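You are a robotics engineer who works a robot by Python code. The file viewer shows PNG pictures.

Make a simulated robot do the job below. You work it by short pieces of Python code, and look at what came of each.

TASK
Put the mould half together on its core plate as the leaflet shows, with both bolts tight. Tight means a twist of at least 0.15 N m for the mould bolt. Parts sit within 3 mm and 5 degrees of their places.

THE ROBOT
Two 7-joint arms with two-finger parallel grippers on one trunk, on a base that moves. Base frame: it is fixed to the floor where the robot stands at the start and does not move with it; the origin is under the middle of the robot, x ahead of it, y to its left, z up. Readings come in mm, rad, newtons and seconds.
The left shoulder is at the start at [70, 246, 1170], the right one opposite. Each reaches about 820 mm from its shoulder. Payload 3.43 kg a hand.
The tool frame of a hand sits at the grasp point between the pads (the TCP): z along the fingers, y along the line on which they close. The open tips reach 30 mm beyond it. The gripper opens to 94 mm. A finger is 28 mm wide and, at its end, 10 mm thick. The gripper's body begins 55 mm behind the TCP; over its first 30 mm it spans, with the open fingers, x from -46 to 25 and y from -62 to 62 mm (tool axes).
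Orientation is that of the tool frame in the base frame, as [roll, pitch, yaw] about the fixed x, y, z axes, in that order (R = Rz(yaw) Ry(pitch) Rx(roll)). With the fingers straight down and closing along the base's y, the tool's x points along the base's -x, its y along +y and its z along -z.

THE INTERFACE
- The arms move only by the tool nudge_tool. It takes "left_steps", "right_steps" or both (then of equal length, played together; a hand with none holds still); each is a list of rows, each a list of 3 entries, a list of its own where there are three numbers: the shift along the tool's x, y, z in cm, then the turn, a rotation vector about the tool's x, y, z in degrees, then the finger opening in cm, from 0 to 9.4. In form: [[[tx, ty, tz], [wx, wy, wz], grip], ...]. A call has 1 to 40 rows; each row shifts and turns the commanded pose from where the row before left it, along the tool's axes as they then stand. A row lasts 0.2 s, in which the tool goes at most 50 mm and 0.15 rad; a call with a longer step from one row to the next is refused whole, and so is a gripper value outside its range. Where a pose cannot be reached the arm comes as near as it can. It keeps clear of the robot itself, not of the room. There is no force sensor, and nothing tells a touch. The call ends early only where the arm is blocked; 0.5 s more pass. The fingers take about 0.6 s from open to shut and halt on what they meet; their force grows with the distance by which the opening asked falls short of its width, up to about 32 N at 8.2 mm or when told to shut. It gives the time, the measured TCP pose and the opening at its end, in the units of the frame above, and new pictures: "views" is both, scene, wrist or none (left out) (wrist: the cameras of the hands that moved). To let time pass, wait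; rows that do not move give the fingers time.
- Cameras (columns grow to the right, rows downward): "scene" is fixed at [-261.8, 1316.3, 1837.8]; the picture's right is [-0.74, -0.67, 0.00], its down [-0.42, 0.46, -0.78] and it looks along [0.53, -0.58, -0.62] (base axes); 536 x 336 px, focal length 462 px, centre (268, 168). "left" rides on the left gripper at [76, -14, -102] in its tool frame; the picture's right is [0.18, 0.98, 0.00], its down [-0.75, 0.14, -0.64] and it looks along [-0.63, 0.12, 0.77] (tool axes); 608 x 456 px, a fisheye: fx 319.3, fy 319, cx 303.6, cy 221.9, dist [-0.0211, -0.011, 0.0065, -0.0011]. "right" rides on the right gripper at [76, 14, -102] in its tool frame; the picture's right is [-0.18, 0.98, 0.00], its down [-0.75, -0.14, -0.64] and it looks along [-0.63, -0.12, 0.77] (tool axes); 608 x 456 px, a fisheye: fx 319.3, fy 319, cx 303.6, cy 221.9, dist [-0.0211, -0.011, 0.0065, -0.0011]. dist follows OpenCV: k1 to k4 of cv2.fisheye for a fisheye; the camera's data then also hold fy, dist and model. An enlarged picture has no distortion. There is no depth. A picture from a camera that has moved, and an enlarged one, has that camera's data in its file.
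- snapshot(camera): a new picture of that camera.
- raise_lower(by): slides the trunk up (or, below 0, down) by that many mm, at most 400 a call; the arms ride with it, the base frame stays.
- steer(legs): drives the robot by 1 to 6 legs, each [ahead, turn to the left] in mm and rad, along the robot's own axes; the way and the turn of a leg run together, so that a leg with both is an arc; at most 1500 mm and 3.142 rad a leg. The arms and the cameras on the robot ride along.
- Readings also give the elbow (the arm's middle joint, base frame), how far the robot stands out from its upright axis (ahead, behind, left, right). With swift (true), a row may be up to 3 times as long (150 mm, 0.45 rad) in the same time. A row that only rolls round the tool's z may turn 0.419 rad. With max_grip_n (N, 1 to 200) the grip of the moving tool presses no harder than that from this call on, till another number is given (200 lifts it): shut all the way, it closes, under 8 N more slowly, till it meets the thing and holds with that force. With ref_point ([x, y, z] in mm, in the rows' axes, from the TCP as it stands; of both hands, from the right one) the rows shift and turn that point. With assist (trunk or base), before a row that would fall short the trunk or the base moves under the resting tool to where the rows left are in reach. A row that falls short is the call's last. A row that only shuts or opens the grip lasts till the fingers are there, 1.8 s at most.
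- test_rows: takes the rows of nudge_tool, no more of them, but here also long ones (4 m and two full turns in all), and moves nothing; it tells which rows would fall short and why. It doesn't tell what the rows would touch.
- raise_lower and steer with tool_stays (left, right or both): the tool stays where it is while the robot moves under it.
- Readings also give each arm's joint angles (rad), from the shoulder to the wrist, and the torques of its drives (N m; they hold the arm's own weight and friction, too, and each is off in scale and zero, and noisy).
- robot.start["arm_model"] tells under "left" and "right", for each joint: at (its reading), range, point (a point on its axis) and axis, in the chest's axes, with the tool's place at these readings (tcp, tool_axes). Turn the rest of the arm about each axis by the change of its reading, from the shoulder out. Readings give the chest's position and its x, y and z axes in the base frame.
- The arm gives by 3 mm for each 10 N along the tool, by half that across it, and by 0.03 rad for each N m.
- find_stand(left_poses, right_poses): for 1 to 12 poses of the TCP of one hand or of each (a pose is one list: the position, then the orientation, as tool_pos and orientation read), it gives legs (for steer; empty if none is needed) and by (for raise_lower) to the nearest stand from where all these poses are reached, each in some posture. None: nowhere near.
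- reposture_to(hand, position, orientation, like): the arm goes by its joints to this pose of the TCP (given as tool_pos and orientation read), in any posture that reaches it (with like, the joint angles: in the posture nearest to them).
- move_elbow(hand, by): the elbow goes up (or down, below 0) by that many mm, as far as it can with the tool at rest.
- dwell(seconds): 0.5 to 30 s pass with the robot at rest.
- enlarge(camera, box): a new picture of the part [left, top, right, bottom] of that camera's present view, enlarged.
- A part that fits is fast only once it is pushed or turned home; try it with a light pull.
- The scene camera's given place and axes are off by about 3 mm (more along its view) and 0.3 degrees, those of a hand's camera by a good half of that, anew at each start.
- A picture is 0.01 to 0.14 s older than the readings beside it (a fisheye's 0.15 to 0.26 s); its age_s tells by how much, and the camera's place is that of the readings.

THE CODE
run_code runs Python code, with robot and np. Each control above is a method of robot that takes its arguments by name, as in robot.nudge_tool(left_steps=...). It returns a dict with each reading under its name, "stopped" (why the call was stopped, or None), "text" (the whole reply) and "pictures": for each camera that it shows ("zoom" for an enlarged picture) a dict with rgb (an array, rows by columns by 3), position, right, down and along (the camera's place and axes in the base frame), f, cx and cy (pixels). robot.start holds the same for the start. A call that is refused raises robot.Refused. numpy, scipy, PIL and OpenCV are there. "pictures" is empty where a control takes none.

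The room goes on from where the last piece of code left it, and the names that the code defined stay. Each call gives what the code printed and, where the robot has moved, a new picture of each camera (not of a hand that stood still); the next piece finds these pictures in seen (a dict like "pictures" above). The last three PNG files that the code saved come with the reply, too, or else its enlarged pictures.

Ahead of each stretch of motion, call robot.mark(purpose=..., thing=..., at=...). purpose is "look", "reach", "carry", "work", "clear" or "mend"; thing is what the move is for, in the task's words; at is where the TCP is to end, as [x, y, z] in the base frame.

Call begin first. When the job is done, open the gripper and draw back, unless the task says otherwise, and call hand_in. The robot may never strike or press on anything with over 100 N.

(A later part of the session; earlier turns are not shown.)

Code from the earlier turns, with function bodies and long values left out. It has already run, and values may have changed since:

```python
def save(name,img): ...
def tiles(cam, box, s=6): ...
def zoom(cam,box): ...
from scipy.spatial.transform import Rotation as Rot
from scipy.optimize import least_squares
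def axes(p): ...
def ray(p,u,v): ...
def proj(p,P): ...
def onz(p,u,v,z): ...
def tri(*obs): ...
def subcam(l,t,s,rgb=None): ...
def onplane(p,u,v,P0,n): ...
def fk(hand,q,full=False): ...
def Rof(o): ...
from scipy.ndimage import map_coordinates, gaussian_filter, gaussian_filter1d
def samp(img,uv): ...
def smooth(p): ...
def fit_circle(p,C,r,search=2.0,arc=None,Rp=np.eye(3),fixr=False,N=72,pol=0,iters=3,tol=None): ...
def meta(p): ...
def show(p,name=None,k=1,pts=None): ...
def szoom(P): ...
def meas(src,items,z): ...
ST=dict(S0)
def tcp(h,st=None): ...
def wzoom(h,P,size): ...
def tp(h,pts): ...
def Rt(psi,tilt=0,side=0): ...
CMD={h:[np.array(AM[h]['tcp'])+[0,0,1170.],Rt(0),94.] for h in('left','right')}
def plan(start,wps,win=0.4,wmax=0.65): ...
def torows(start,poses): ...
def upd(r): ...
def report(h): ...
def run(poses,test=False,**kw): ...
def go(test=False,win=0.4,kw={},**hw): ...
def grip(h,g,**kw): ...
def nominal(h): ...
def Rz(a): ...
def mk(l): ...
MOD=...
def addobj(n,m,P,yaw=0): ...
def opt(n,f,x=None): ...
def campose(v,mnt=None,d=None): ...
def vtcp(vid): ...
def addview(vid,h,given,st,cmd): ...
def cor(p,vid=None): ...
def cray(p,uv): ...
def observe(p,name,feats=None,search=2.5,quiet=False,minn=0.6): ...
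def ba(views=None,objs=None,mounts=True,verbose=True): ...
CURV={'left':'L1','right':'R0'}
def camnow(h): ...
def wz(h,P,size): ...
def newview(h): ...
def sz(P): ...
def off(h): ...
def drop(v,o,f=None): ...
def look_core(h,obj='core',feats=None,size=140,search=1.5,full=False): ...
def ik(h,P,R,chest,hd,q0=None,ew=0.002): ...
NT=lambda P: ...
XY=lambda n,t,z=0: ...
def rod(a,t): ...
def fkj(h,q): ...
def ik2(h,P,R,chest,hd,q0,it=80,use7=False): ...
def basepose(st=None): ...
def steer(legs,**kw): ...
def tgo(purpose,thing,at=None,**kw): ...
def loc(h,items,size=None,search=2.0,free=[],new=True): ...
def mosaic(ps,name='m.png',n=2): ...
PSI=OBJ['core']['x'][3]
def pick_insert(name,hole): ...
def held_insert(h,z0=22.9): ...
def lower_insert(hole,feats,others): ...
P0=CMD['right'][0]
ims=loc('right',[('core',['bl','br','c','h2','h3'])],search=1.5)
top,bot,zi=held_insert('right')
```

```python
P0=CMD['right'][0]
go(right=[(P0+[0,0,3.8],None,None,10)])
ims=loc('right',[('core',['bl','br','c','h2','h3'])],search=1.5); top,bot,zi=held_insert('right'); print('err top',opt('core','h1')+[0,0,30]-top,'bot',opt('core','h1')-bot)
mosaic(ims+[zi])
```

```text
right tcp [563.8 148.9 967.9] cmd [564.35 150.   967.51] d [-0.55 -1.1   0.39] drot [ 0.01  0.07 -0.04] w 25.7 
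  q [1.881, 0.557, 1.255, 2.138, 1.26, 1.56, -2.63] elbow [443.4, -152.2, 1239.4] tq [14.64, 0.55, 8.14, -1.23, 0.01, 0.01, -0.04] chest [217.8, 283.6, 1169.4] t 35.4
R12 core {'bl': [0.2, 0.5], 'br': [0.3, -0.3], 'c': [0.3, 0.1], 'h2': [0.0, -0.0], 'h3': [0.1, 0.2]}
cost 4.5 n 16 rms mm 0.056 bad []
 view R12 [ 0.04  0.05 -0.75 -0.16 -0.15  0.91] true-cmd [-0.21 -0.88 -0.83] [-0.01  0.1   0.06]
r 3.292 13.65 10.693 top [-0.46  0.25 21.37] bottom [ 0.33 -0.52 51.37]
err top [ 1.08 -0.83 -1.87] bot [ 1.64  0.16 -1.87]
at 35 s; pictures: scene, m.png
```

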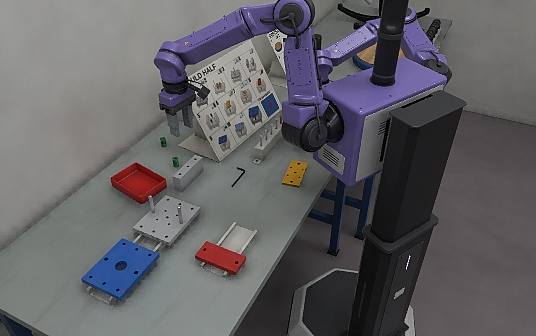

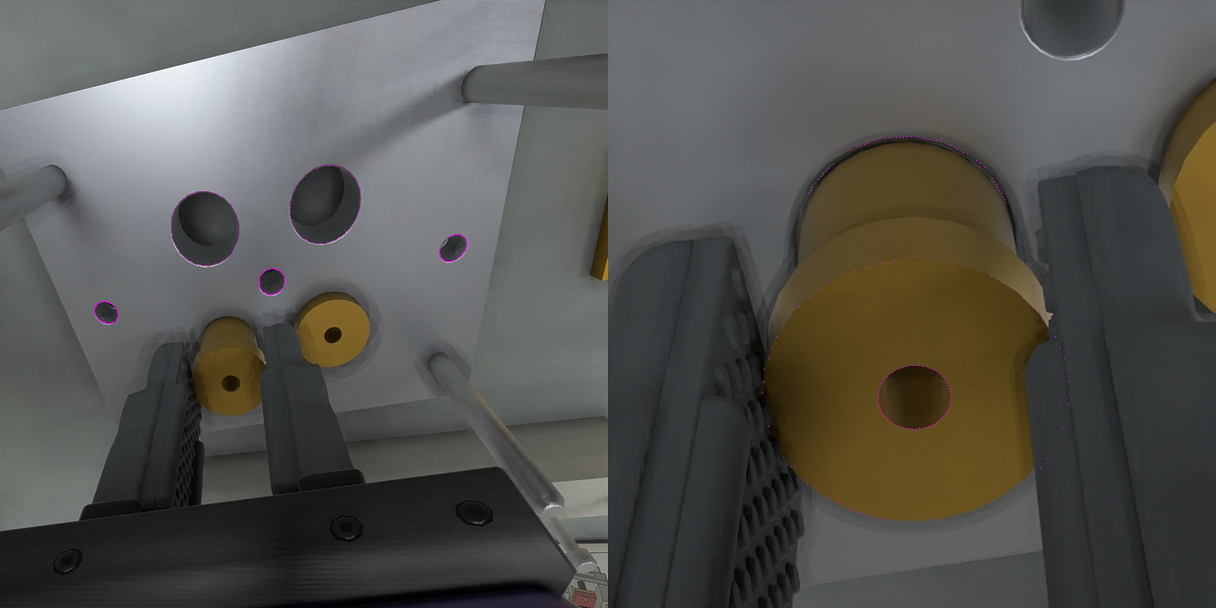

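```python
def chan(p,w):
    q={k:v for k,v in p.items() if k not in('sm',)}; g=smooth(p)@np.array(w,float); q['sm']=np.repeat(g[...,None],3,2)/1.7; q['ov']=p.setdefault('ov',[]); return q
def held_insert(h,z0=22.8):
    P,R=vtcp(CURV[h]); zi=wz(h,P+R@[0,0,38],50); o=zi['position']
    q1=fit_circle(zi,P+R@[0,0,z0],3.27,search=2.6); q2=fit_circle(chan(zi,[1,0,-1]),q1['C'],13.48,search=1,pol=-1)
    az=np.degrees(np.arctan2(*(o-P)[[1,0]])); top=q1['C']
    q3=fit_circle(chan(zi,[1,0,-1]),top-[0,0,30],10.94,arc=(az-75,az+75),search=1.5,pol=-1)
    q4=fit_circle(chan(zi,[1,0,-1]),top-[0,0,30],10.94,arc=(az-75,az+75),search=1.5,pol=-1,fixr=True)
    print('r',round(q1['r'],3),round(q2['r'],3),q3 and round(q3['r'],3),'top',R.T@(top-P),'bottom',q3 and R.T@(q3['C']-P),q4 and R.T@(q4['C']-P))
    return top,q4 and q4['C'],zi
top,bot,zi=held_insert('right'); print('err top',opt('core','h1')+[0,0,30]-top,'bot',opt('core','h1')-bot)
az=np.degrees(np.arctan2(*(zi['position']-top)[[1,0]]))
q=fit_circle(chan(zi,[0,0,1]),opt('core','h1'),11.55,arc=(az-75,az+75),search=1,pol=1); print(q,opt('core','h1'))
show(zi,'m.png',k=2);
```

```text
r 3.289 13.511 10.93 top [-1.17 -0.04 22.8 ] bottom [-1.1  -0.75 52.8 ] [-1.11 -0.75 52.8 ]
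err top [ 0.31 -0.79 -0.44] bot [ 0.2  -0.08 -0.44]
{'C': array([565.72, 148.62, 913.44]), 'r': np.float64(11.711921134451856), 'n': 0.9305555555555556, 'rms': np.float64(0.0454973877395867), 'uv': array([296.04, 252.87])} [565.54 148.67 913.44]
at 35 s; pictures: m.png
```

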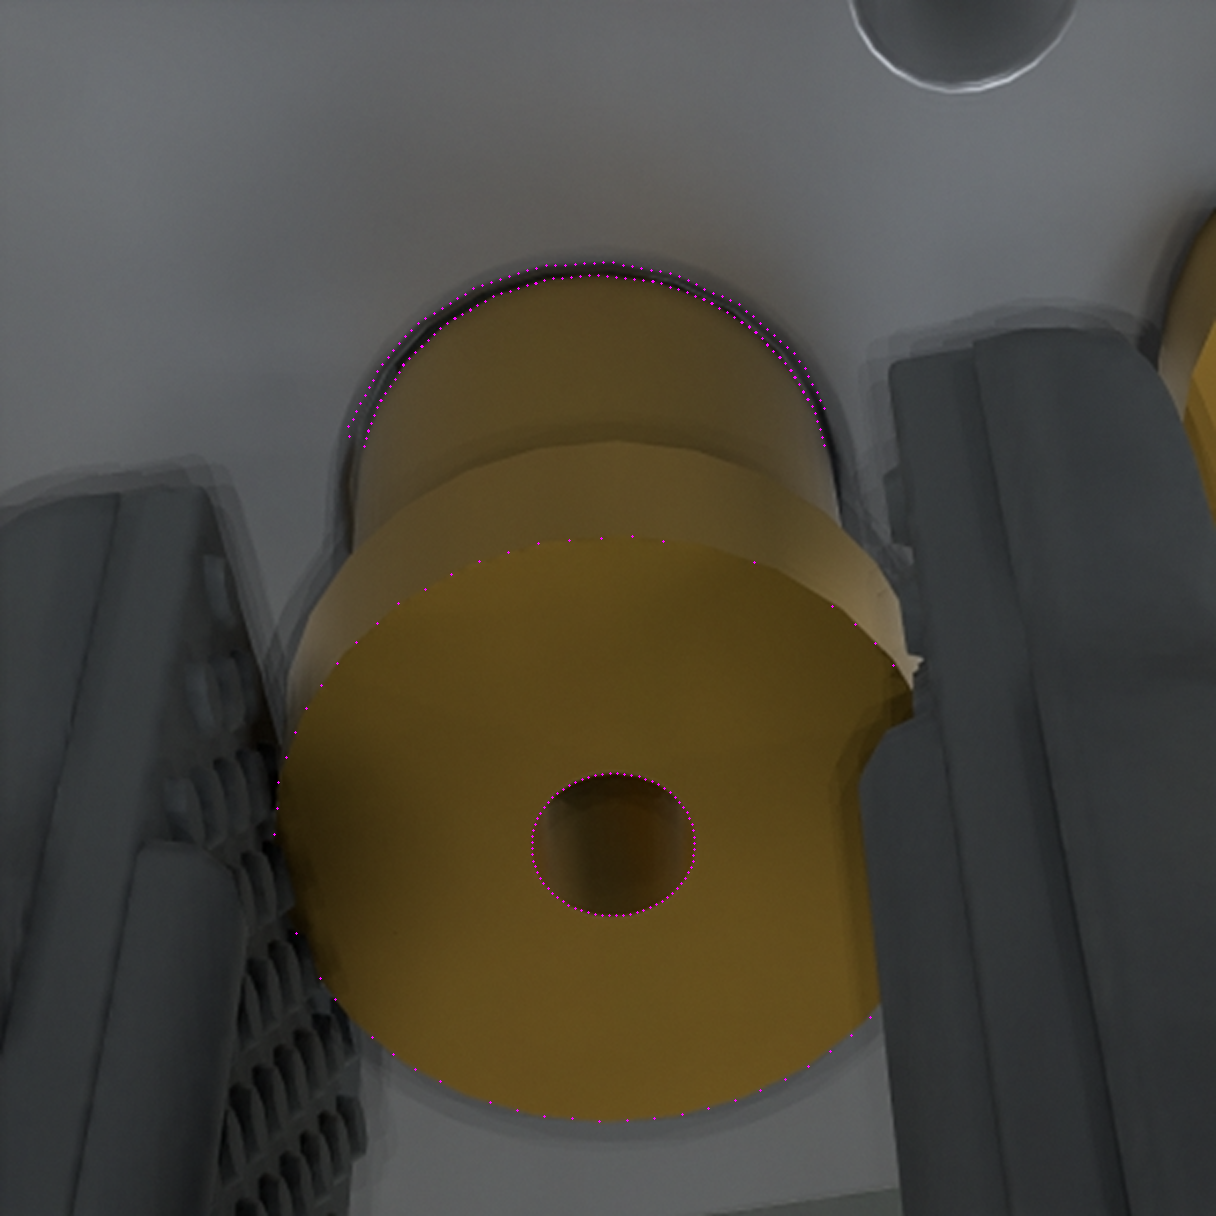

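```python
P0=CMD['right'][0]
go(right=[(P0+[-0.05,-0.2,-5.0],None,None,10)])
ims=loc('right',[('core',['bl','br','c','h2','h3'])],search=1.5); top,bot,zi=held_insert('right'); e=opt('core','h1')+[0,0,8]-top; print('err top',e)
if -e[2]<20.5:
    P0=CMD['right'][0]; go(right=[(P0+e*[.8,.8,0]+[0,0,-4],None,None,20),(P0+e*[.8,.8,1]+[0,0,-0.3],None,None,30)])
    ims=loc('right',[('core',['bl','br','c','h2','h3'])],search=1.5); top,bot,zi=held_insert('right'); print('seated err',opt('core','h1')+[0,0,8]-top)
mosaic(ims+[zi])
```

```text
right tcp [566.6 148.7 965.3] cmd [564.3  149.8  962.51] d [ 2.3  -1.1   2.79] drot [-0.14 -0.05  0.07] w 25.6 
  q [1.878, 0.553, 1.251, 2.135, 1.255, 1.557, -2.628] elbow [447.4, -152.3, 1238.1] tq [11.13, -1.23, 5.67, -0.6, 0.29, -0.11, -0.05] chest [217.8, 283.6, 1169.5] t 36.5
R13 core {'bl': [1.0, -0.8], 'br': [0.7, 0.3], 'c': [0.8, -0.3], 'h2': [0.9, -0.0], 'h3': [1.0, -0.4]}
cost 12.5 n 16 rms mm 0.077 bad []
 view R13 [-1.13  0.08  1.02  0.27  0.87  0.07] true-cmd [ 0.07 -1.    2.89] [-0.17  0.03  0.08]
r 3.276 13.42 11.048 top [-1.24 -0.06 22.8 ] bottom [-0.97 -0.65 52.8 ] [-0.84 -0.65 52.8 ]
err top [ -0.02  -0.4  -21.16]
at 37 s; pictures: scene, m.png
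```

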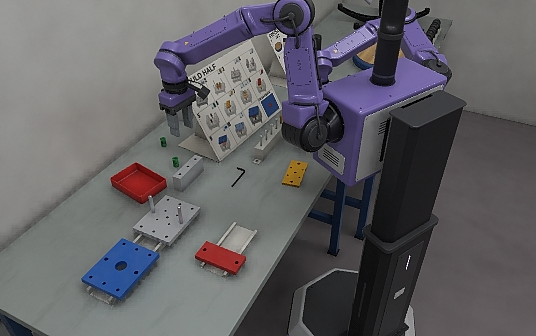

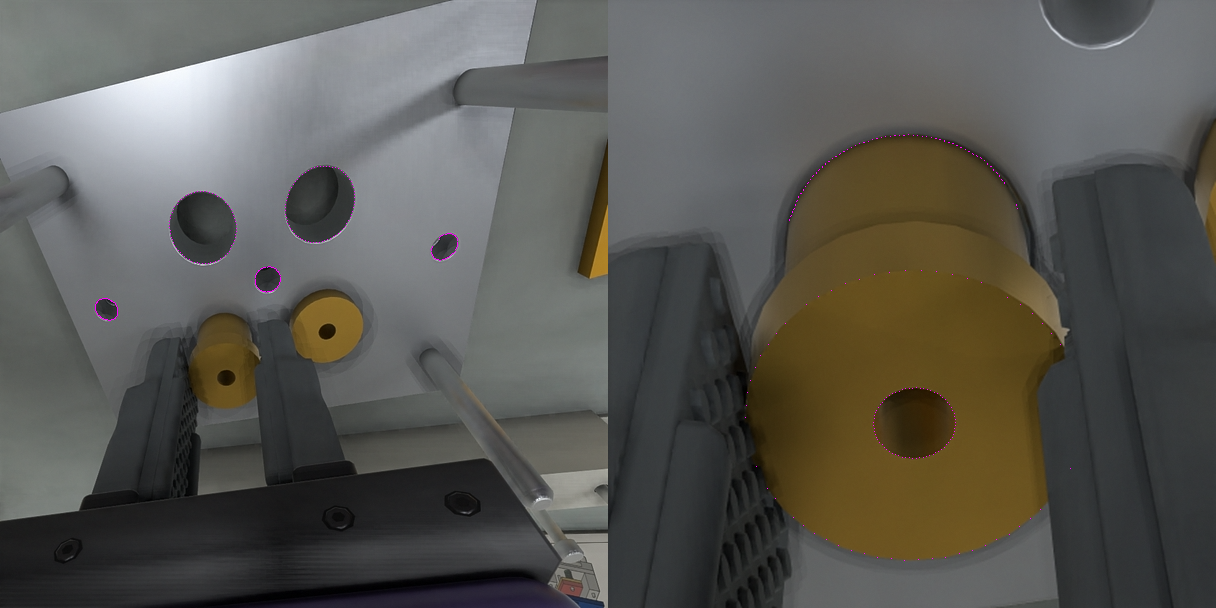

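```python
def azim(p,C): return np.degrees(np.arctan2(*(p['position']-C)[[1,0]]))
ims=[]
for f in ['h2','h3','c','bl','br']:
    C=opt('core',f); r=MOD['core'][f][1]; p=wz('right',C,45); az=azim(p,C)
    q=fit_circle(p,C,r+0.5,search=1.0,arc=(az-110,az+110),pol=1); q2=fit_circle(p,C-[0,0,.5],r,search=1.0,arc=(az+100,az+260),pol=1)
    print(f,q['C']-C,round(q['r'],2),round(q['n'],2),round(q['rms'],3),'| far',q2['C']-C,round(q2['r'],2),round(q2['n'],2)); ims.append(p)
mosaic(ims+[wz('right',opt('core','h1'),32)],n=3)
```

```text
h2 [ 0.08 -0.02  0.  ] 11.61 0.81 0.031 | far [ 0.31  0.05 -0.5 ] 11.48 0.88
h3 [ 0.32 -0.16  0.  ] 11.29 0.68 0.053 | far [ 0.07 -0.04 -0.5 ] 11.6 0.97
c [0.29 0.01 0.  ] 4.79 0.83 0.048 | far [ 0.23  0.02 -0.5 ] 4.86 0.94
bl [ 0.1  -0.17  0.  ] 4.62 0.78 0.018 | far [ 0.11 -0.14 -0.5 ] 4.73 0.97
br [0.25 0.09 0.  ] 4.45 0.86 0.057 | far [ 0.38  0.02 -0.5 ] 4.49 1.0
at 37 s; pictures: m.png
```

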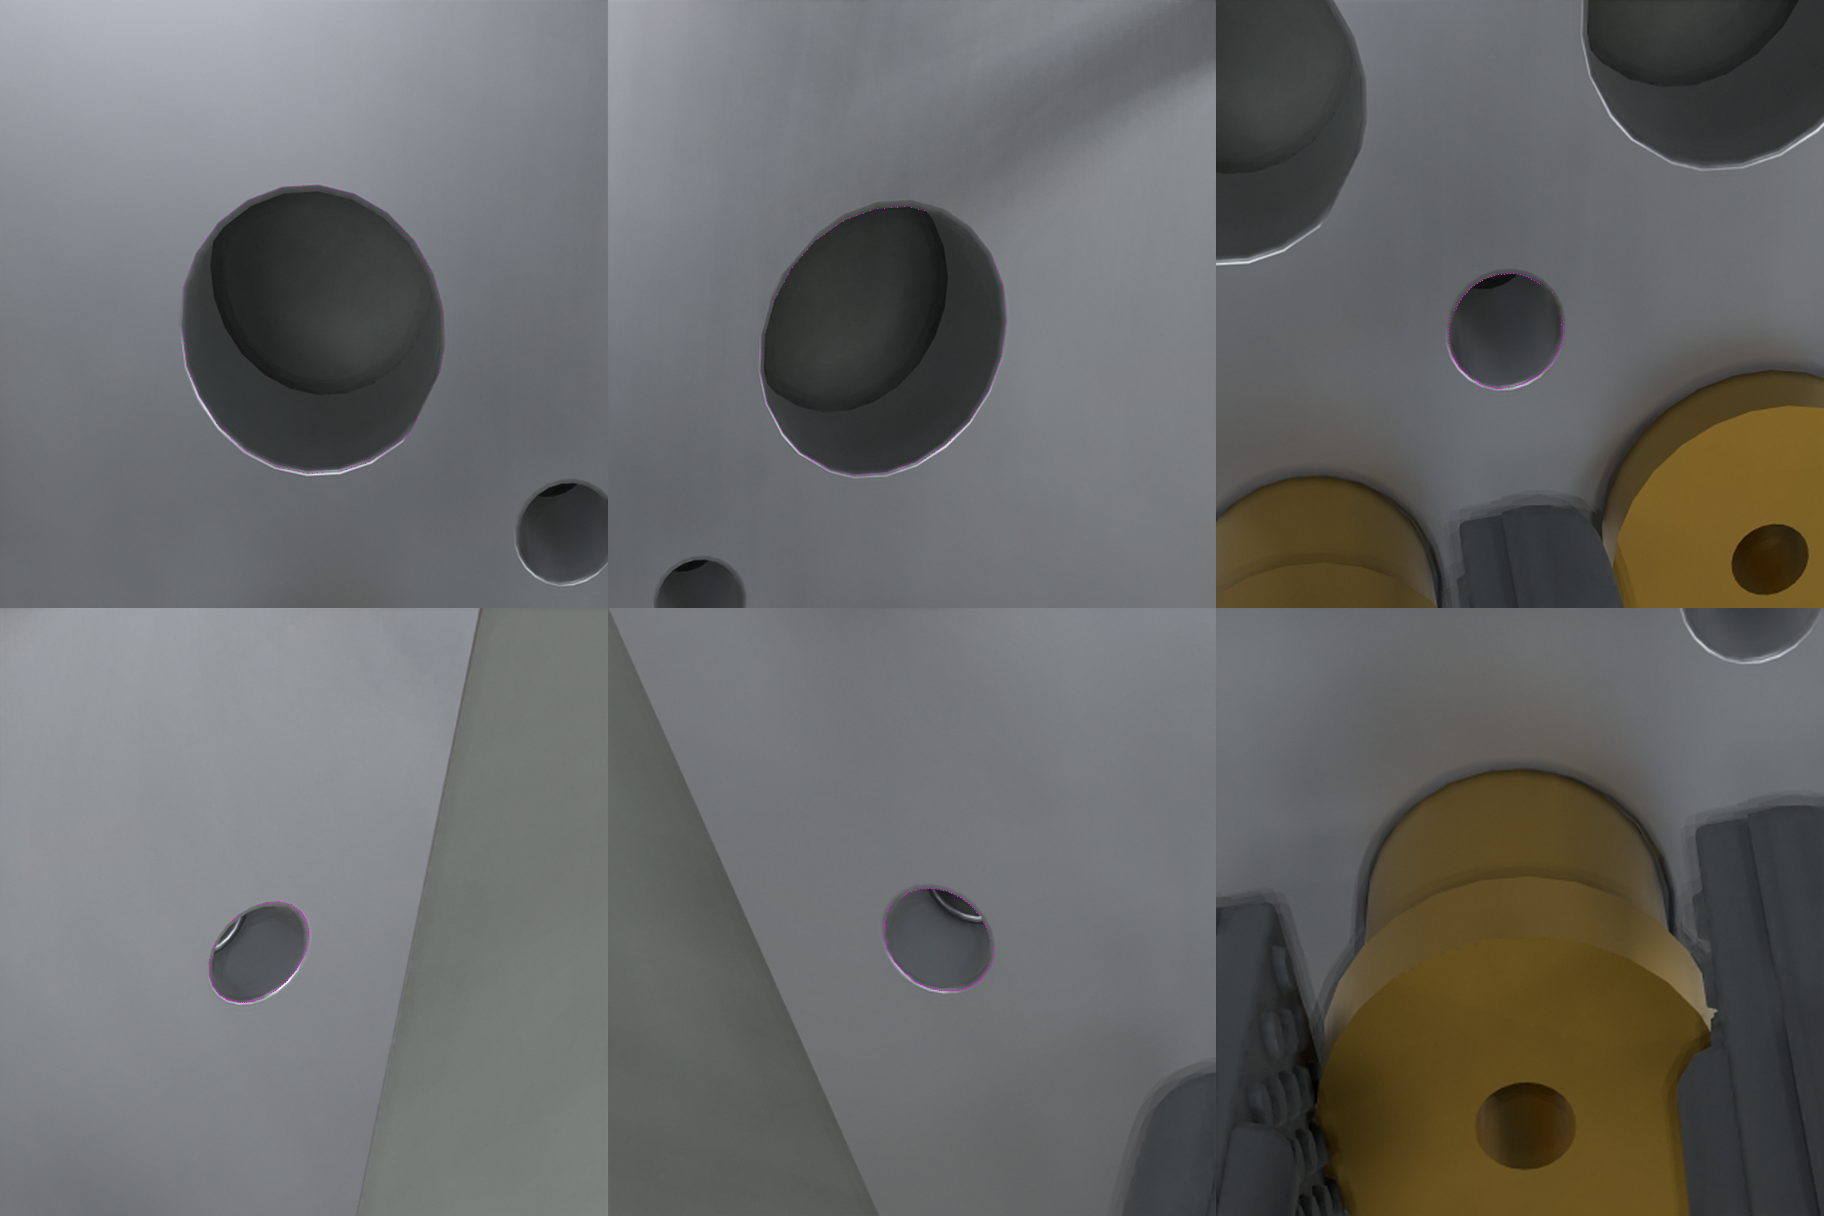

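```python
P0=CMD['right'][0]; d=np.array([0.65,0.28,0])
go(right=[(P0+[0,0,3.6],None,None,15),(P0+d+[0,0,3.6],None,None,3),(P0+d+[0,0,-1.0],None,None,8)],win=0.2)
ims=loc('right',[('core',['bl','br','c','h2','h3'])],search=1.5); top,bot,zi=held_insert('right'); e=opt('core','h1')+[0,0,8]-top; print('err top',e)
mosaic(ims+[zi])
```

```text
right tcp [566.8 148.9 964.8] cmd [564.95 150.08 961.51] d [ 1.85 -1.18  3.29] drot [-0.18  0.06  0.07] w 25.5 
  q [1.878, 0.552, 1.25, 2.131, 1.257, 1.555, -2.63] elbow [448.9, -151.7, 1239.5] tq [11.29, -1.16, 5.41, -0.54, 0.29, -0.05, 0.04] chest [217.5, 283.7, 1169.6] t 38.0
R14 core {'bl': [0.8, -0.8], 'br': [0.6, 0.4], 'c': [0.7, -0.2], 'h2': [0.7, 0.1], 'h3': [0.9, -0.3]}
cost 11.3 n 16 rms mm 0.08 bad []
 view R14 [-0.98 -0.03  1.04  0.34  0.83 -0.18] true-cmd [-0.08 -1.17  3.26] [-0.19  0.1   0.09]
r 3.213 12.98 11.031 top [-1.5  -0.14 22.8 ] bottom [-0.03 -0.42 52.8 ] [ 0.08 -0.4  52.8 ]
err top [ -0.76  -0.51 -20.53]
at 38 s; pictures: scene, m.png
```

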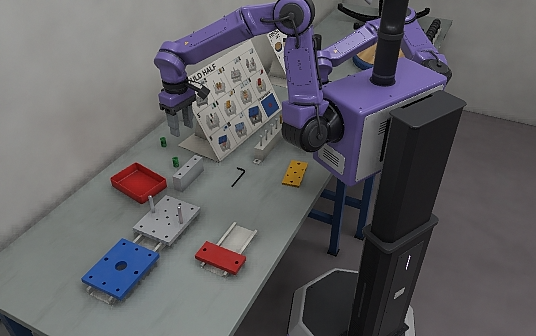

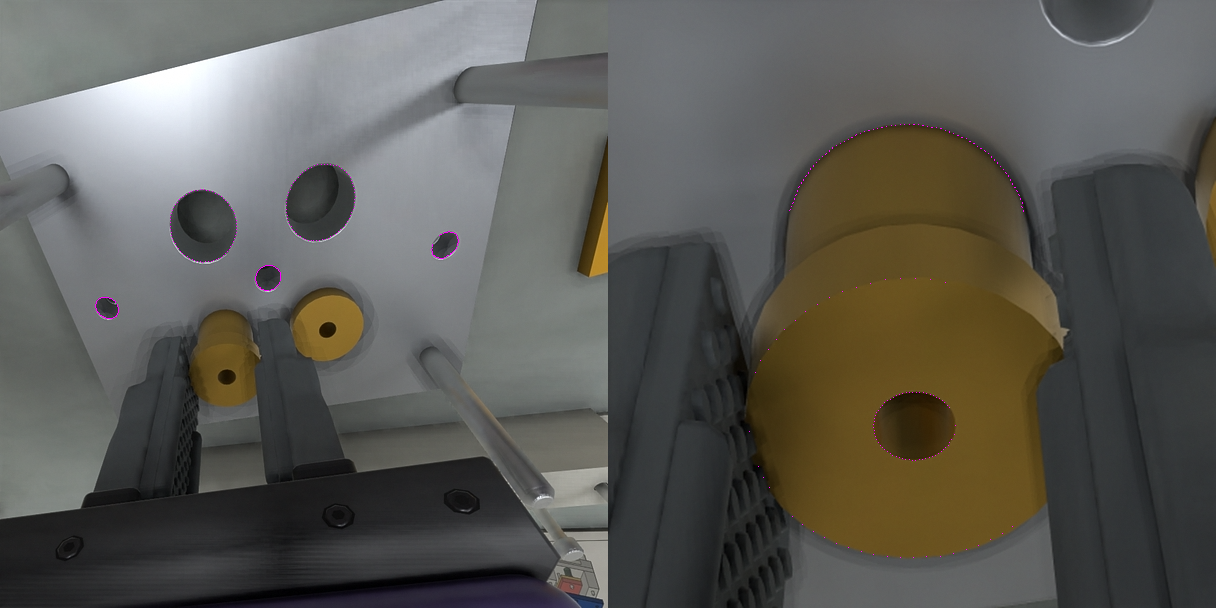

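```python
def c_circle(C,r,arc=None,ch=None,pol=0,N=48,rel=True):
    """arc in degrees about the direction to the camera (rel) ; pol +1: brighter outside"""
    def g(camloc):
        az=np.arctan2(camloc[1]-C[1],camloc[0]-C[0]) if rel else 0
        a=az+np.radians(np.linspace(0,360,N,endpoint=False) if arc is None else np.linspace(*arc,N))
        D=np.stack([np.cos(a),np.sin(a),0*a],1); return np.array(C,float)+r*D,np.stack([-np.sin(a),np.cos(a),0*a],1),D
    return g,ch,pol
def c_line(A,B,out,ch=None,pol=0,N=30):
    A,B=np.array(A,float),np.array(B,float)
    return (lambda camloc:(A+np.linspace(0,1,N)[:,None]*(B-A),np.tile((B-A)/np.linalg.norm(B-A),(N,1)),np.tile(np.array(out,float),(N,1)))),ch,pol
def c_cyl(C,r,z0,z1,ch=None,pol=0,N=20,sides=(-1,1)):
    def g(camloc):
        d=camloc[:2]-np.array(C[:2]); az=np.arctan2(d[1],d[0]); b=np.arccos(min(r/np.linalg.norm(d),1)); X=[];O=[]
        for s in sides:
            o=np.array([np.cos(az+s*b),np.sin(az+s*b),0]); X.append(np.array([C[0],C[1],0])+r*o+np.linspace(z0,z1,N)[:,None]*[0,0,1]); O.append(np.tile(o,(N,1)))
        X=np.vstack(X); return X,np.tile([0,0,1.],(len(X),1)),np.vstack(O)
    return g,ch,pol
def fit_body(pics,curves,P,R,sig=(3,3,3,60,60,60),searches=(1.5,0.9,0.5,0.35),prior=None,verbose=True,tolpx=0.7,mask=None):
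    P=np.array(P,float);R=np.array(R,float); P0,R0=prior or (P.copy(),R.copy()); sig=np.array(sig,float)
    for it,se in enumerate(searches):
        data=[]
        for p in pics:
            img=smooth(p); H_,W_=img.shape[:2]; cl=R.T@(p['position']-P)
            for g,ch,pol in curves:
                X,T,O=g(cl); W=P+X@R.T; uv=proj(p,W); t=proj(p,W+0.1*T@R.T)-uv; t/=np.linalg.norm(t,axis=1)[:,None]+1e-12
                n=np.stack([t[:,1],-t[:,0]],1); n*=np.sign(((proj(p,W+0.1*O@R.T)-uv)*n).sum(1)+1e-12)[:,None]
                spx=max(se*p['f']/np.mean((W-p['position'])@p['along']),2.5); s=np.arange(-spx,spx+.01,0.33)
                v=samp(img,uv[:,None,:]+n[:,None,:]*s[None,:,None]); gr=gaussian_filter1d(v,1.5,axis=1,order=1)
                gr=np.linalg.norm(gr,axis=2) if ch is None and pol==0 else gr@np.array(ch if ch is not None else [.58,.58,.58],float)
                gr=np.abs(gr) if pol==0 else np.maximum(pol*gr,0)
                k=np.clip(gr[:,1:-1].argmax(1)+1,1,len(s)-2); i=np.arange(len(k)); y0,y1,y2=gr[i,k-1],gr[i,k],gr[i,k+1]
                o=s[k]+0.33*np.clip(0.5*(y0-y2)/np.minimum(y0-2*y1+y2,-1e-9),-1,1); e=uv+n*o[:,None]
                ok=(y1>0.35)&(y1>=y0)&(y1>=y2)&(uv[:,0]>2)&(uv[:,0]<W_-2)&(uv[:,1]>2)&(uv[:,1]<H_-2)
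                if mask is not None: ok&=mask(p,W)
                if ok.any(): data.append((p,X[ok],n[ok],e[ok],np.minimum(y1[ok]/1.2,1)))
        def res(x,raw=False):
            Pn=P+x[:3];Rn=Rot.from_rotvec(x[3:]*1e-3).as_matrix()@R
            r=[((proj(p,Pn+X@Rn.T)-e)*n).sum(1) for p,X,n,e,w in data]
            if raw: return r
            w=np.concatenate([d[4] for d in data]); r=np.concatenate(r)/tolpx; c=1.0 if it else 2.5
            r=np.sign(r)*c*np.sqrt(np.log1p((r/c)**2))*w
            return np.r_[r,np.r_[R0.T@(Pn-P0),Rot.from_matrix(R0.T@Rn).as_rotvec()*1e3]/sig]
        s=least_squares(res,np.zeros(6),method='lm'); rr=res(s.x,True)
        P=P+s.x[:3];R=Rot.from_rotvec(s.x[3:]*1e-3).as_matrix()@R
    for (p,X,n,e,w),r in zip(data,rr): p.setdefault('ov',[]).append(e[np.abs(r)<1.5])
    r=np.concatenate(rr); inl=np.abs(r)<1.5
    if verbose: print('fit n',len(r),'inl',inl.mean().round(2),'rms px',r[inl].std().round(2),'sd',np.sqrt(np.diag(np.linalg.inv(s.jac.T@s.jac))).round(2))
    return P,R
BR=[.7,0,-.7]
INS=[c_circle((0,0,0),3.27),c_circle((0,0,0),13.43,arc=(-55,55),N=30),c_circle((0,0,0),13.43,arc=(125,235),ch=BR,pol=-1,N=30),c_circle((0,0,-29.9),10.9,arc=(-70,70),ch=BR,pol=-1),c_cyl((0,0),10.9,-29,-20,ch=BR,pol=-1,N=8)]
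p=wz('right',opt('i0','c'),45); q=fit_circle(p,opt('i0','c'),13.45,search=1); print('i0 r',q['r'],q['C'],opt('i0','c'))
P0=CMD['right'][0]
go(right=[(P0+[0,0,6.5],None,None,15)])
ims=loc('right',[('core',['bl','br','c','h2','h3'])],search=1.5)
def held_insert(h,R0=np.eye(3),z0=22.3,x0=None):
    P,R=vtcp(CURV[h]); zi=wz(h,P+R@[0,0,38],50)
    q1=fit_circle(zi,P+R@[0,0,z0],3.27,search=2.6); zi['ov']=[]
    Pb,Rb=fit_body([zi],INS,q1['C'],R0,sig=(2,2,0.5,60,60,1)); bot=Pb-30*Rb[:,2]
    print('top in tool',R.T@(Pb-P),'foot in tool',R.T@(bot-P),'axis lean deg',np.degrees(Rb[:2,2]))
    return Pb,bot,zi
top,bot,zi=held_insert('right'); print('err foot',opt('core','h1')-bot)
show(zi,'m.png',k=2);
```

```text
i0 r 13.430073625856986 [552.82 186.25 921.49] [552.88 186.36 921.49]
right tcp [565.9 148.6 967.7] cmd [564.95 150.08 968.01] d [ 0.95 -1.48 -0.31] drot [-0.    0.12  0.01] w 25.4 
  q [1.883, 0.553, 1.253, 2.133, 1.265, 1.56, -2.634] elbow [446.3, -152.5, 1242.0] tq [14.62, 0.25, 8.21, -1.43, 0.02, 0.01, -0.1] chest [218.0, 283.6, 1169.4] t 39.4
R15 core {'bl': [0.9, 0.5], 'br': [0.9, 0.1], 'c': [0.9, 0.3], 'h2': [0.7, 0.2], 'h3': [0.8, 0.4]}
cost 4.6 n 16 rms mm 0.044 bad []
 view R15 [-0.65 -0.19 -0.54 -0.18  0.23  0.82] true-cmd [-0.01 -1.47 -0.72] [-0.06  0.18  0.03]
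fit n 171 inl 0.99 rms px 0.27 sd [0.04 0.01 0.06 0.6  0.64 1.  ]
top in tool [-1.01 -0.01 21.86] foot in tool [ 1.03 -0.25 51.79] axis lean deg [3.74 1.72]
err foot [ 1.65  0.68 -2.06]
at 39 s; pictures: scene, m.png
```

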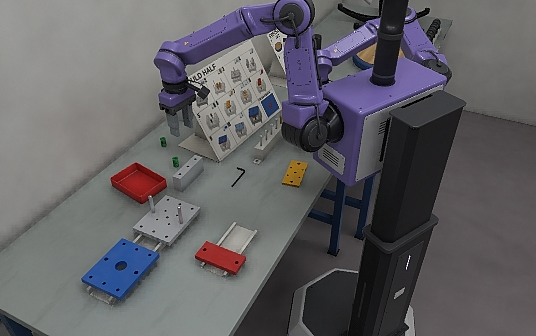

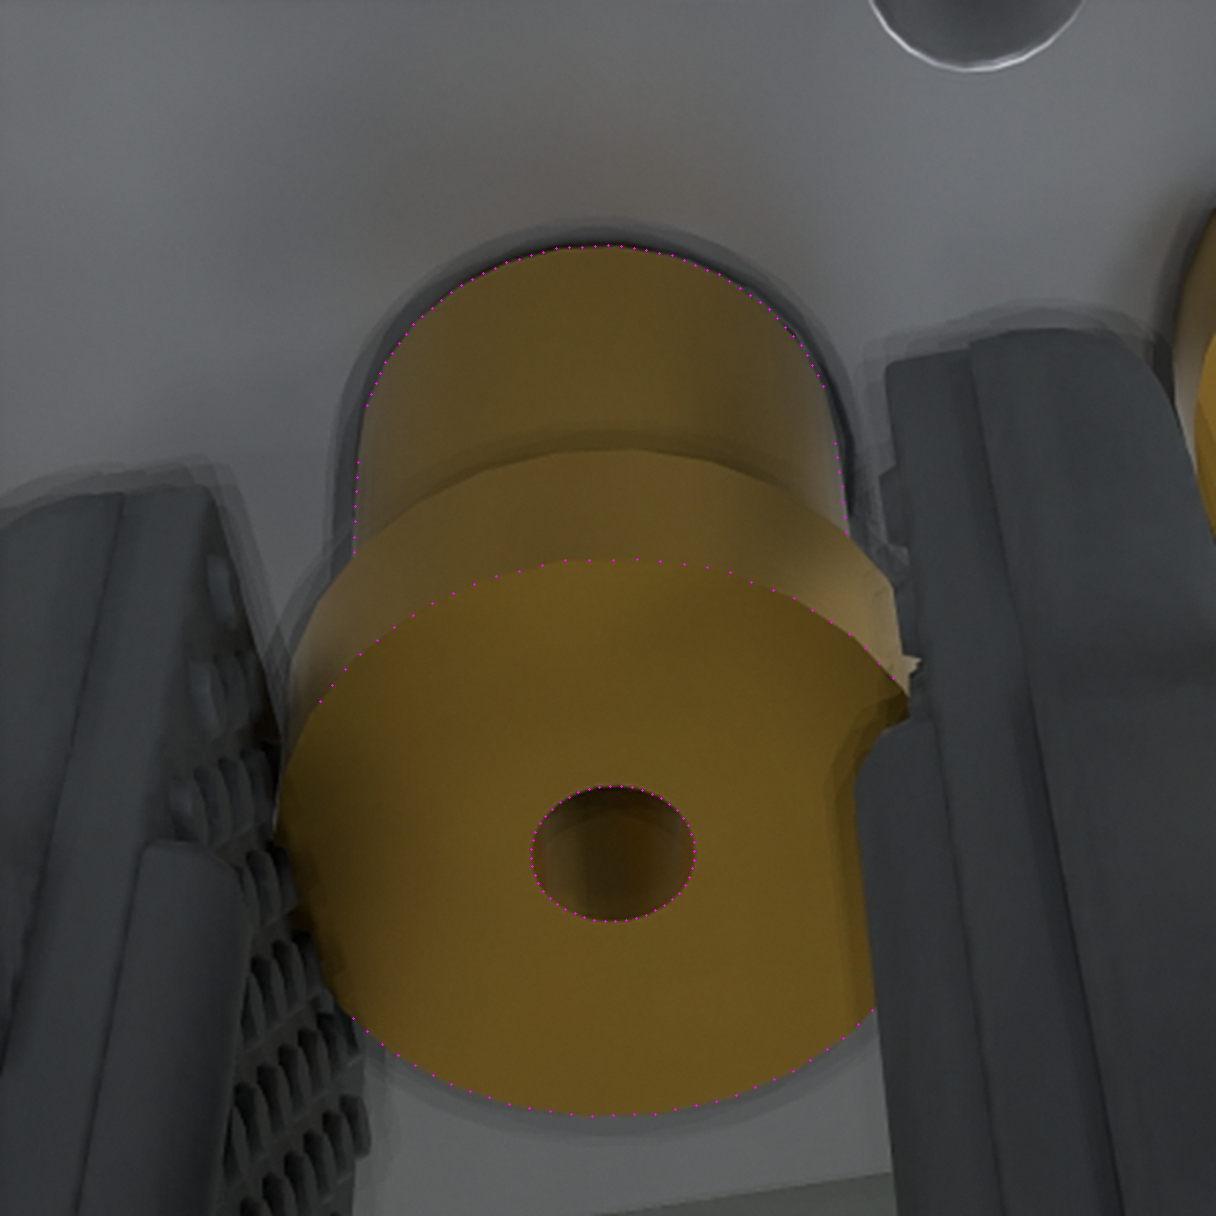

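```python
def align(h,pt,axis,target,dR=None):
    """new command so that held point pt goes to target and axis becomes vertical"""
    if dR is None:
        ax=np.cross(axis/np.linalg.norm(axis),[0,0,1.]); dR=Rot.from_rotvec(ax).as_matrix()
    Pt,_=vtcp(CURV[h]); Pn=target+dR@(Pt-pt)
    return CMD[h][0]+(Pn-Pt),dR@CMD[h][1]
CB=np.array([0.2,0.03,0])
Pn,Rn=align('right',bot,top-bot,opt('core','h1')+CB+[0,0,1.5])
go(right=[(Pn+[0,0,1.0],Rn,None,10,0.5),(Pn-[0,0,1.0],None,None,6)],win=0.2)
ims=loc('right',[('core',['bl','br','c','h2','h3'])],search=1.5)
top,bot,zi=held_insert('right'); print('err foot',opt('core','h1')+CB-bot)
show(zi,'m.png');
```

```text
right tcp [563.5 148.  966.5] cmd [563.43 149.23 966.41] d [ 0.07 -1.23  0.09] drot [ 0.22 -0.03  0.16] w 25.4 
  q [1.88, 0.599, 1.255, 2.196, 1.206, 1.501, -2.571] elbow [438.4, -166.3, 1235.9] tq [13.33, 0.34, 7.99, -0.99, -0.16, -0.22, -0.03] chest [217.9, 283.5, 1169.4] t 40.9
R16 core {'bl': [0.5, -0.3], 'br': [0.3, -0.1], 'c': [0.4, -0.3], 'h2': [0.3, -0.3], 'h3': [0.4, -0.4]}
cost 3.2 n 16 rms mm 0.051 bad []
 view R16 [-0.45  0.27  0.22 -0.27  0.27  0.35] true-cmd [-0.55 -0.71  0.32] [0.23 0.01 0.11]
fit n 171 inl 0.98 rms px 0.39 sd [0.04 0.01 0.06 0.62 0.68 1.  ]
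top in tool [-0.98 -0.   21.8 ] foot in tool [ 1.09 -0.24 51.73] axis lean deg [-0.1  -0.27]
err foot [ 0.46 -1.02 -1.61]
at 41 s; pictures: scene, right, m.png
```

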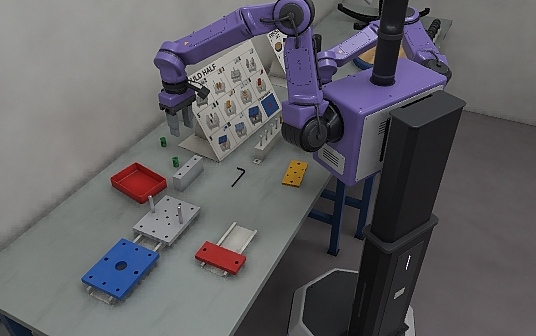

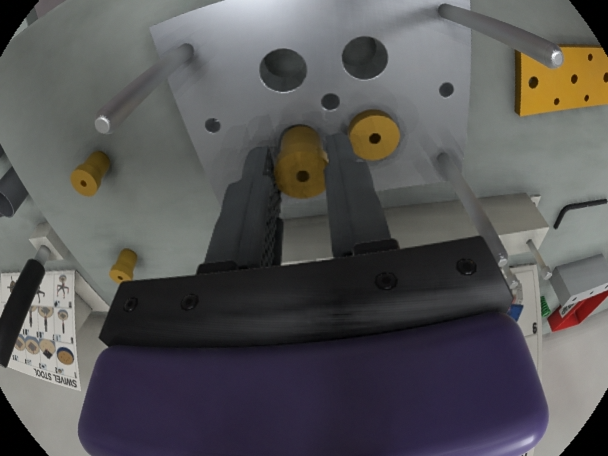

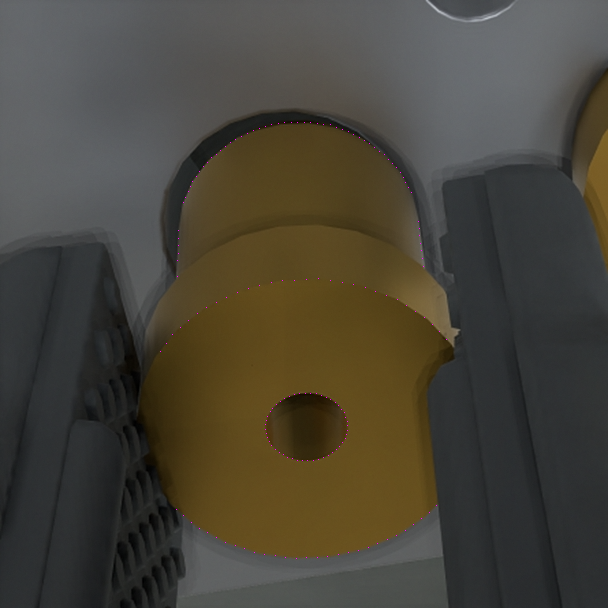

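```python
def trim(h,measure,tol=0.17,gap=1.0,n=4,e=None):
    for i in range(n):
        if e is None: e=measure()
        print('  -> err',e)
        if np.hypot(*e[:2])<tol: break
        d=np.r_[e[:2],min(e[2]+gap,0)]; go(**{h:[(CMD[h][0]+d,None,None,5)]},win=0.2); e=None
    if e is None: e=measure(); print('  -> err',e)
    return e
def m_ins(hole,feats):
    def f():
        global zi,top,bot
        loc('right',[('core',feats)],search=1.5); top,bot,zi=held_insert('right'); return opt('core',hole)+CB-bot
    return f
m=m_ins('h1',['bl','br','c','h2','h3'])
e=trim('right',m,e=opt('core','h1')+CB-bot)
show(zi,'m.png');
```

```text
-> err [ 0.46 -1.02 -1.61]
right tcp [563.8 147.1 966.4] cmd [563.89 148.22 965.8 ] d [-0.09 -1.12  0.6 ] drot [ 0.22 -0.03  0.16] w 25.4 
  q [1.878, 0.602, 1.251, 2.196, 1.204, 1.499, -2.573] elbow [438.5, -166.9, 1238.9] tq [14.19, 0.43, 7.86, -1.05, -0.14, -0.14, 0.0] chest [217.9, 283.6, 1169.4] t 42.0
R17 core {'bl': [-0.2, -0.2], 'br': [-0.1, -0.4], 'c': [-0.2, -0.3], 'h2': [-0.3, -0.3], 'h3': [-0.2, -0.3]}
cost 1.8 n 16 rms mm 0.037 bad []
 view R17 [ 0.26  0.31 -0.14  0.18 -0.05  0.29] true-cmd [ 0.11 -0.68  0.07] [0.22 0.01 0.05]
fit n 171 inl 0.91 rms px 0.38 sd [0.04 0.01 0.06 0.67 0.74 1.  ]
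top in tool [-0.97 -0.01 21.8 ] foot in tool [ 1.1  -0.24 51.73] axis lean deg [-0.11 -0.29]
  -> err [-0.66 -0.02 -0.75]
right tcp [563.7 147.1 966.4] cmd [563.23 148.19 965.8 ] d [ 0.47 -1.09  0.6 ] drot [ 0.19  0.08 -0.07] w 25.4 
  q [1.878, 0.602, 1.251, 2.197, 1.204, 1.499, -2.573] elbow [438.5, -166.9, 1238.9] tq [13.87, -0.1, 7.96, -1.37, -0.09, -0.14, -0.05] chest [218.0, 283.6, 1169.4] t 42.4
R18 core {'bl': [0.5, 0.6], 'br': [0.4, 0.1], 'c': [0.4, 0.4], 'h2': [0.2, 0.4], 'h3': [0.3, 0.5]}
cost 3.4 n 16 rms mm 0.047 bad []
 view R18 [-0.2  -0.27 -0.46 -0.23  0.05  1.09] true-cmd [ 0.04 -1.29 -0.25] [ 0.17  0.08 -0.02]
fit n 171 inl 0.95 rms px 0.45 sd [0.04 0.01 0.06 0.66 0.73 1.  ]
top in tool [-0.98 -0.01 21.81] foot in tool [ 1.08 -0.23 51.74] axis lean deg [-0.07 -0.26]
  -> err [ 0.11  0.65 -0.42]
right tcp [563.7 147.1 966.4] cmd [563.34 148.84 965.8 ] d [ 0.36 -1.74  0.6 ] drot [ 0.19  0.08 -0.07] w 25.4 
  q [1.878, 0.602, 1.251, 2.197, 1.206, 1.499, -2.573] elbow [438.5, -166.9, 1238.9] tq [13.79, -0.08, 7.99, -1.38, -0.1, -0.13, -0.04] chest [217.9, 283.6, 1169.4] t 42.9
R19 core {'bl': [0.5, 0.7], 'br': [0.4, 0.3], 'c': [0.4, 0.5], 'h2': [0.2, 0.5], 'h3': [0.3, 0.6]}
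cost 3.7 n 16 rms mm 0.047 bad []
 view R19 [-0.18 -0.42 -0.44 -0.28  0.05  1.12] true-cmd [-0.04 -1.86 -0.23] [ 0.17  0.08 -0.02]
fit n 171 inl 0.95 rms px 0.43 sd [0.04 0.01 0.06 0.67 0.74 1.  ]
top in tool [-0.98 -0.01 21.81] foot in tool [ 1.09 -0.24 51.74] axis lean deg [-0.05 -0.23]
  -> err [ 0.09  0.58 -0.44]
right tcp [563.1 148.9 964.7] cmd [563.43 149.42 965.8 ] d [-0.33 -0.52 -1.1 ] drot [0.31 0.06 0.05] w 25.4 
  q [1.88, 0.6, 1.253, 2.197, 1.206, 1.501, -2.571] elbow [436.4, -165.8, 1238.7] tq [14.26, -0.36, 8.19, -1.19, -0.06, -0.05, -0.02] chest [217.9, 283.6, 1169.4] t 43.6
R20 core {'bl': [-0.0, 1.9], 'br': [-0.0, 1.5], 'c': [-0.0, 1.7], 'h2': [-0.2, 1.6], 'h3': [-0.1, 1.8]}
cost 12.1 n 16 rms mm 0.039 bad []
 view R20 [ 0.24 -1.53 -0.45 -0.86 -0.16  0.78] true-cmd [-0.08 -2.45 -0.24] [0.21 0.09 0.03]
fit n 171 inl 0.94 rms px 0.41 sd [0.04 0.01 0.06 0.66 0.73 1.  ]
top in tool [-0.99 -0.01 21.83] foot in tool [ 1.08 -0.24 51.75] axis lean deg [-0.04 -0.28]
  -> err [ 0.04  0.55 -0.42]
at 44 s; pictures: scene, m.png
```

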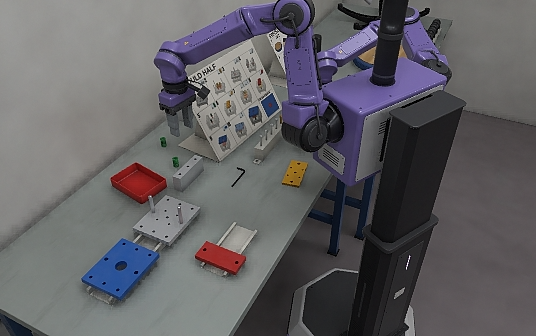

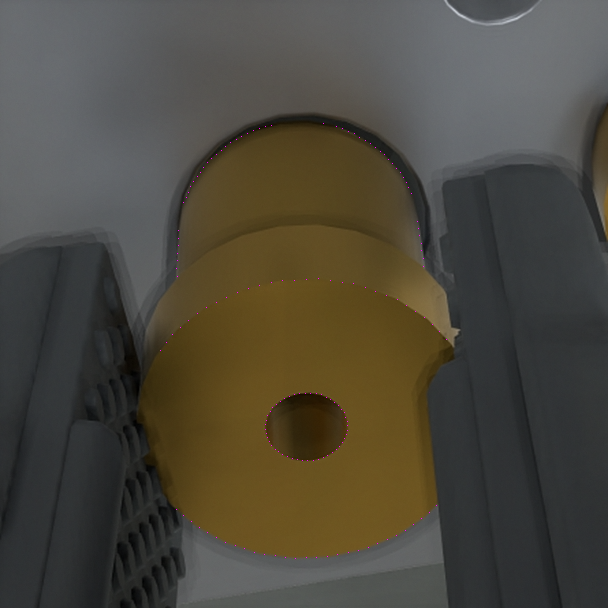

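```python
go(right=[(CMD['right'][0]+[0.03,0.55,0],None,None,2)],win=0.2)
e=m(); print(e)
show(zi,'m.png');
```

```text
right tcp [563.2 149.1 964.3] cmd [563.46 149.97 965.8 ] d [-0.26 -0.87 -1.5 ] drot [0.31 0.06 0.05] w 25.4 
  q [1.878, 0.6, 1.253, 2.197, 1.206, 1.499, -2.571] elbow [437.7, -164.2, 1236.6] tq [13.48, -0.33, 8.02, -1.42, -0.11, -0.12, -0.05] chest [217.9, 283.6, 1169.4] t 44.2
R21 core {'bl': [0.3, 1.1], 'br': [0.2, 1.1], 'c': [0.2, 1.1], 'h2': [0.1, 1.1], 'h3': [0.2, 1.1]}
cost 5.7 n 16 rms mm 0.036 bad []
 view R21 [-0.2  -1.03  0.03 -0.53  0.15  0.75] true-cmd [-0.48 -2.21  0.01] [0.23 0.1  0.04]
fit n 171 inl 0.96 rms px 0.46 sd [0.04 0.01 0.06 0.67 0.72 1.  ]
top in tool [-1.01 -0.01 21.86] foot in tool [ 1.05 -0.25 51.79] axis lean deg [-0.03 -0.29]
[ 0.39 -0.26 -0.63]
at 44 s; pictures: scene, m.png
```

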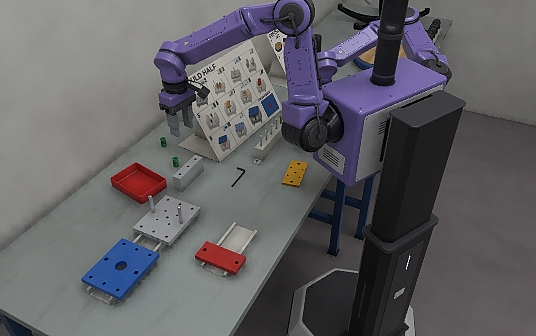

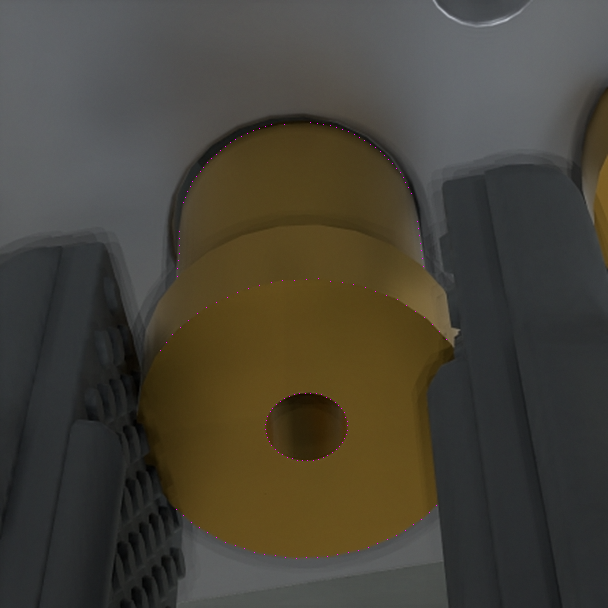

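```python
go(right=[(CMD['right'][0]+[0.3,-0.1,-0.5],None,None,3),(CMD['right'][0]+[0.3,-0.1,-3.0],None,None,6)],win=0.2)
e=m(); print(e)
show(zi,'m.png');
```

```text
right tcp [563.2 148.4 965.3] cmd [563.76 149.87 962.8 ] d [-0.56 -1.47  2.5 ] drot [ 0.24 -0.08  0.04] w 25.4 
  q [1.878, 0.597, 1.251, 2.194, 1.204, 1.497, -2.569] elbow [437.7, -164.2, 1236.6] tq [11.79, -0.16, 6.38, -0.98, -0.17, -0.33, 0.01] chest [217.4, 283.6, 1169.5] t 45.3
R22 core {'bl': [-0.3, -0.3], 'br': [-0.6, 0.4], 'c': [-0.5, 0.1], 'h2': [-0.5, 0.2], 'h3': [-0.4, -0.0]}
cost 4.4 n 16 rms mm 0.046 bad []
 view R22 [ 0.2  -0.2   0.81  0.04  0.21  0.24] true-cmd [-0.16 -1.64  2.62] [ 0.2  -0.08  0.04]
fit n 171 inl 0.92 rms px 0.46 sd [0.04 0.01 0.06 0.71 0.78 1.  ]
top in tool [-0.97 -0.01 21.8 ] foot in tool [ 1.1  -0.24 51.73] axis lean deg [-0.2  -0.26]
[-0.33 -0.69 -0.31]
at 45 s; pictures: scene, m.png
```

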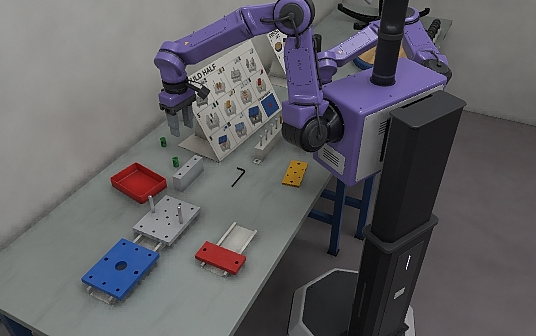

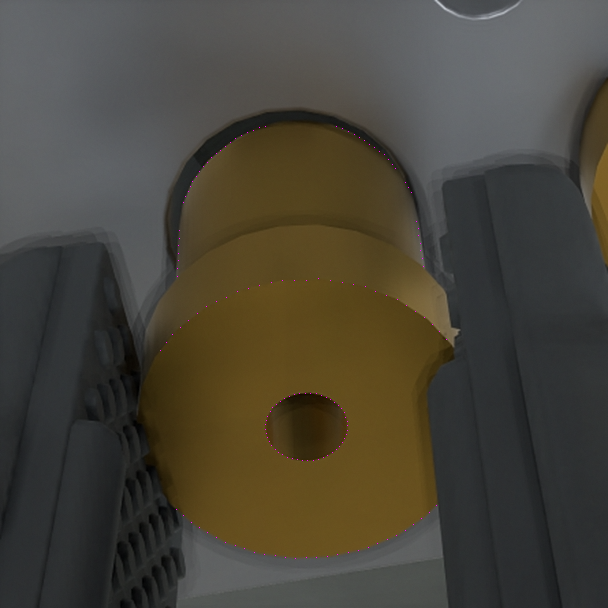

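```python
P0=CMD['right'][0]
go(right=[(P0+[0,-0.4,1.4],None,None,5),(P0+[-0.45,-2.0,1.4],None,None,3)],win=0.2)
e=m(); print(e)
show(zi,'m.png');
```

```text
right tcp [563.5 147.8 966.4] cmd [563.31 147.87 964.2 ] d [ 0.19 -0.07  2.2 ] drot [ 0.35 -0.05  0.05] w 25.1 
  q [1.878, 0.604, 1.251, 2.197, 1.204, 1.496, -2.573] elbow [439.3, -166.6, 1236.3] tq [12.91, 0.55, 6.66, -1.3, -0.16, 0.07, -0.04] chest [217.5, 283.8, 1169.4] t 46.6
R23 core {'bl': [0.4, 0.2], 'br': [0.3, 0.2], 'c': [0.4, 0.2], 'h2': [0.2, 0.2], 'h3': [0.3, 0.2]}
cost 1.6 n 16 rms mm 0.035 bad []
 view R23 [-0.3  -0.2  -0.03 -0.05  0.22  0.6 ] true-cmd [ 0.04 -0.48  0.97] [ 0.33 -0.03  0.09]
fit n 169 inl 0.93 rms px 0.37 sd [0.04 0.01 0.06 0.66 0.68 1.  ]
top in tool [-0.9   0.01 21.81] foot in tool [ 0.46 -0.37 51.78] axis lean deg [-1.52 -0.56]
[-0.69 -0.06 -0.05]
at 47 s; pictures: scene, m.png
```

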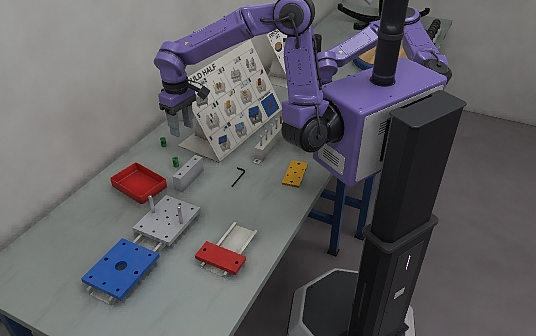

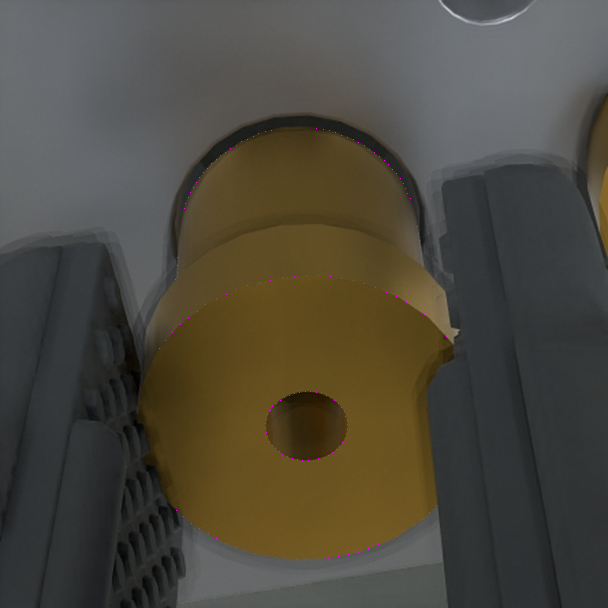

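```python
P0=CMD['right'][0]
go(right=[(P0+[0,0,1.3],None,None,5),(P0+[-0.75,-0.05,1.3],None,None,3)],win=0.2)
e=m(); print(e)
show(zi,'m.png');
```

```text
right tcp [562.4 146.8 965.8] cmd [562.56 147.82 965.5 ] d [-0.16 -1.02  0.3 ] drot [ 0.39  0.03 -0.  ] w 25.1 
  q [1.88, 0.606, 1.25, 2.201, 1.206, 1.497, -2.571] elbow [438.6, -165.9, 1235.9] tq [14.38, 0.75, 7.91, -1.3, -0.12, 0.12, -0.08] chest [217.9, 283.8, 1169.4] t 47.6
R24 core {'bl': [-0.3, 0.5], 'br': [-0.3, -0.1], 'c': [-0.3, 0.2], 'h2': [-0.5, 0.1], 'h3': [-0.5, 0.3]}
cost 3.9 n 16 rms mm 0.042 bad []
 view R24 [ 0.57 -0.06 -0.51 -0.25 -0.33  0.69] true-cmd [ 0.16 -0.98 -0.37] [0.33 0.03 0.04]
fit n 169 inl 0.95 rms px 0.36 sd [0.04 0.01 0.06 0.66 0.64 1.  ]
top in tool [-0.85  0.02 21.83] foot in tool [-0.04 -0.44 51.81] axis lean deg [-2.5  -0.73]
[-0.5   0.41 -0.01]
at 48 s; pictures: scene, m.png
```

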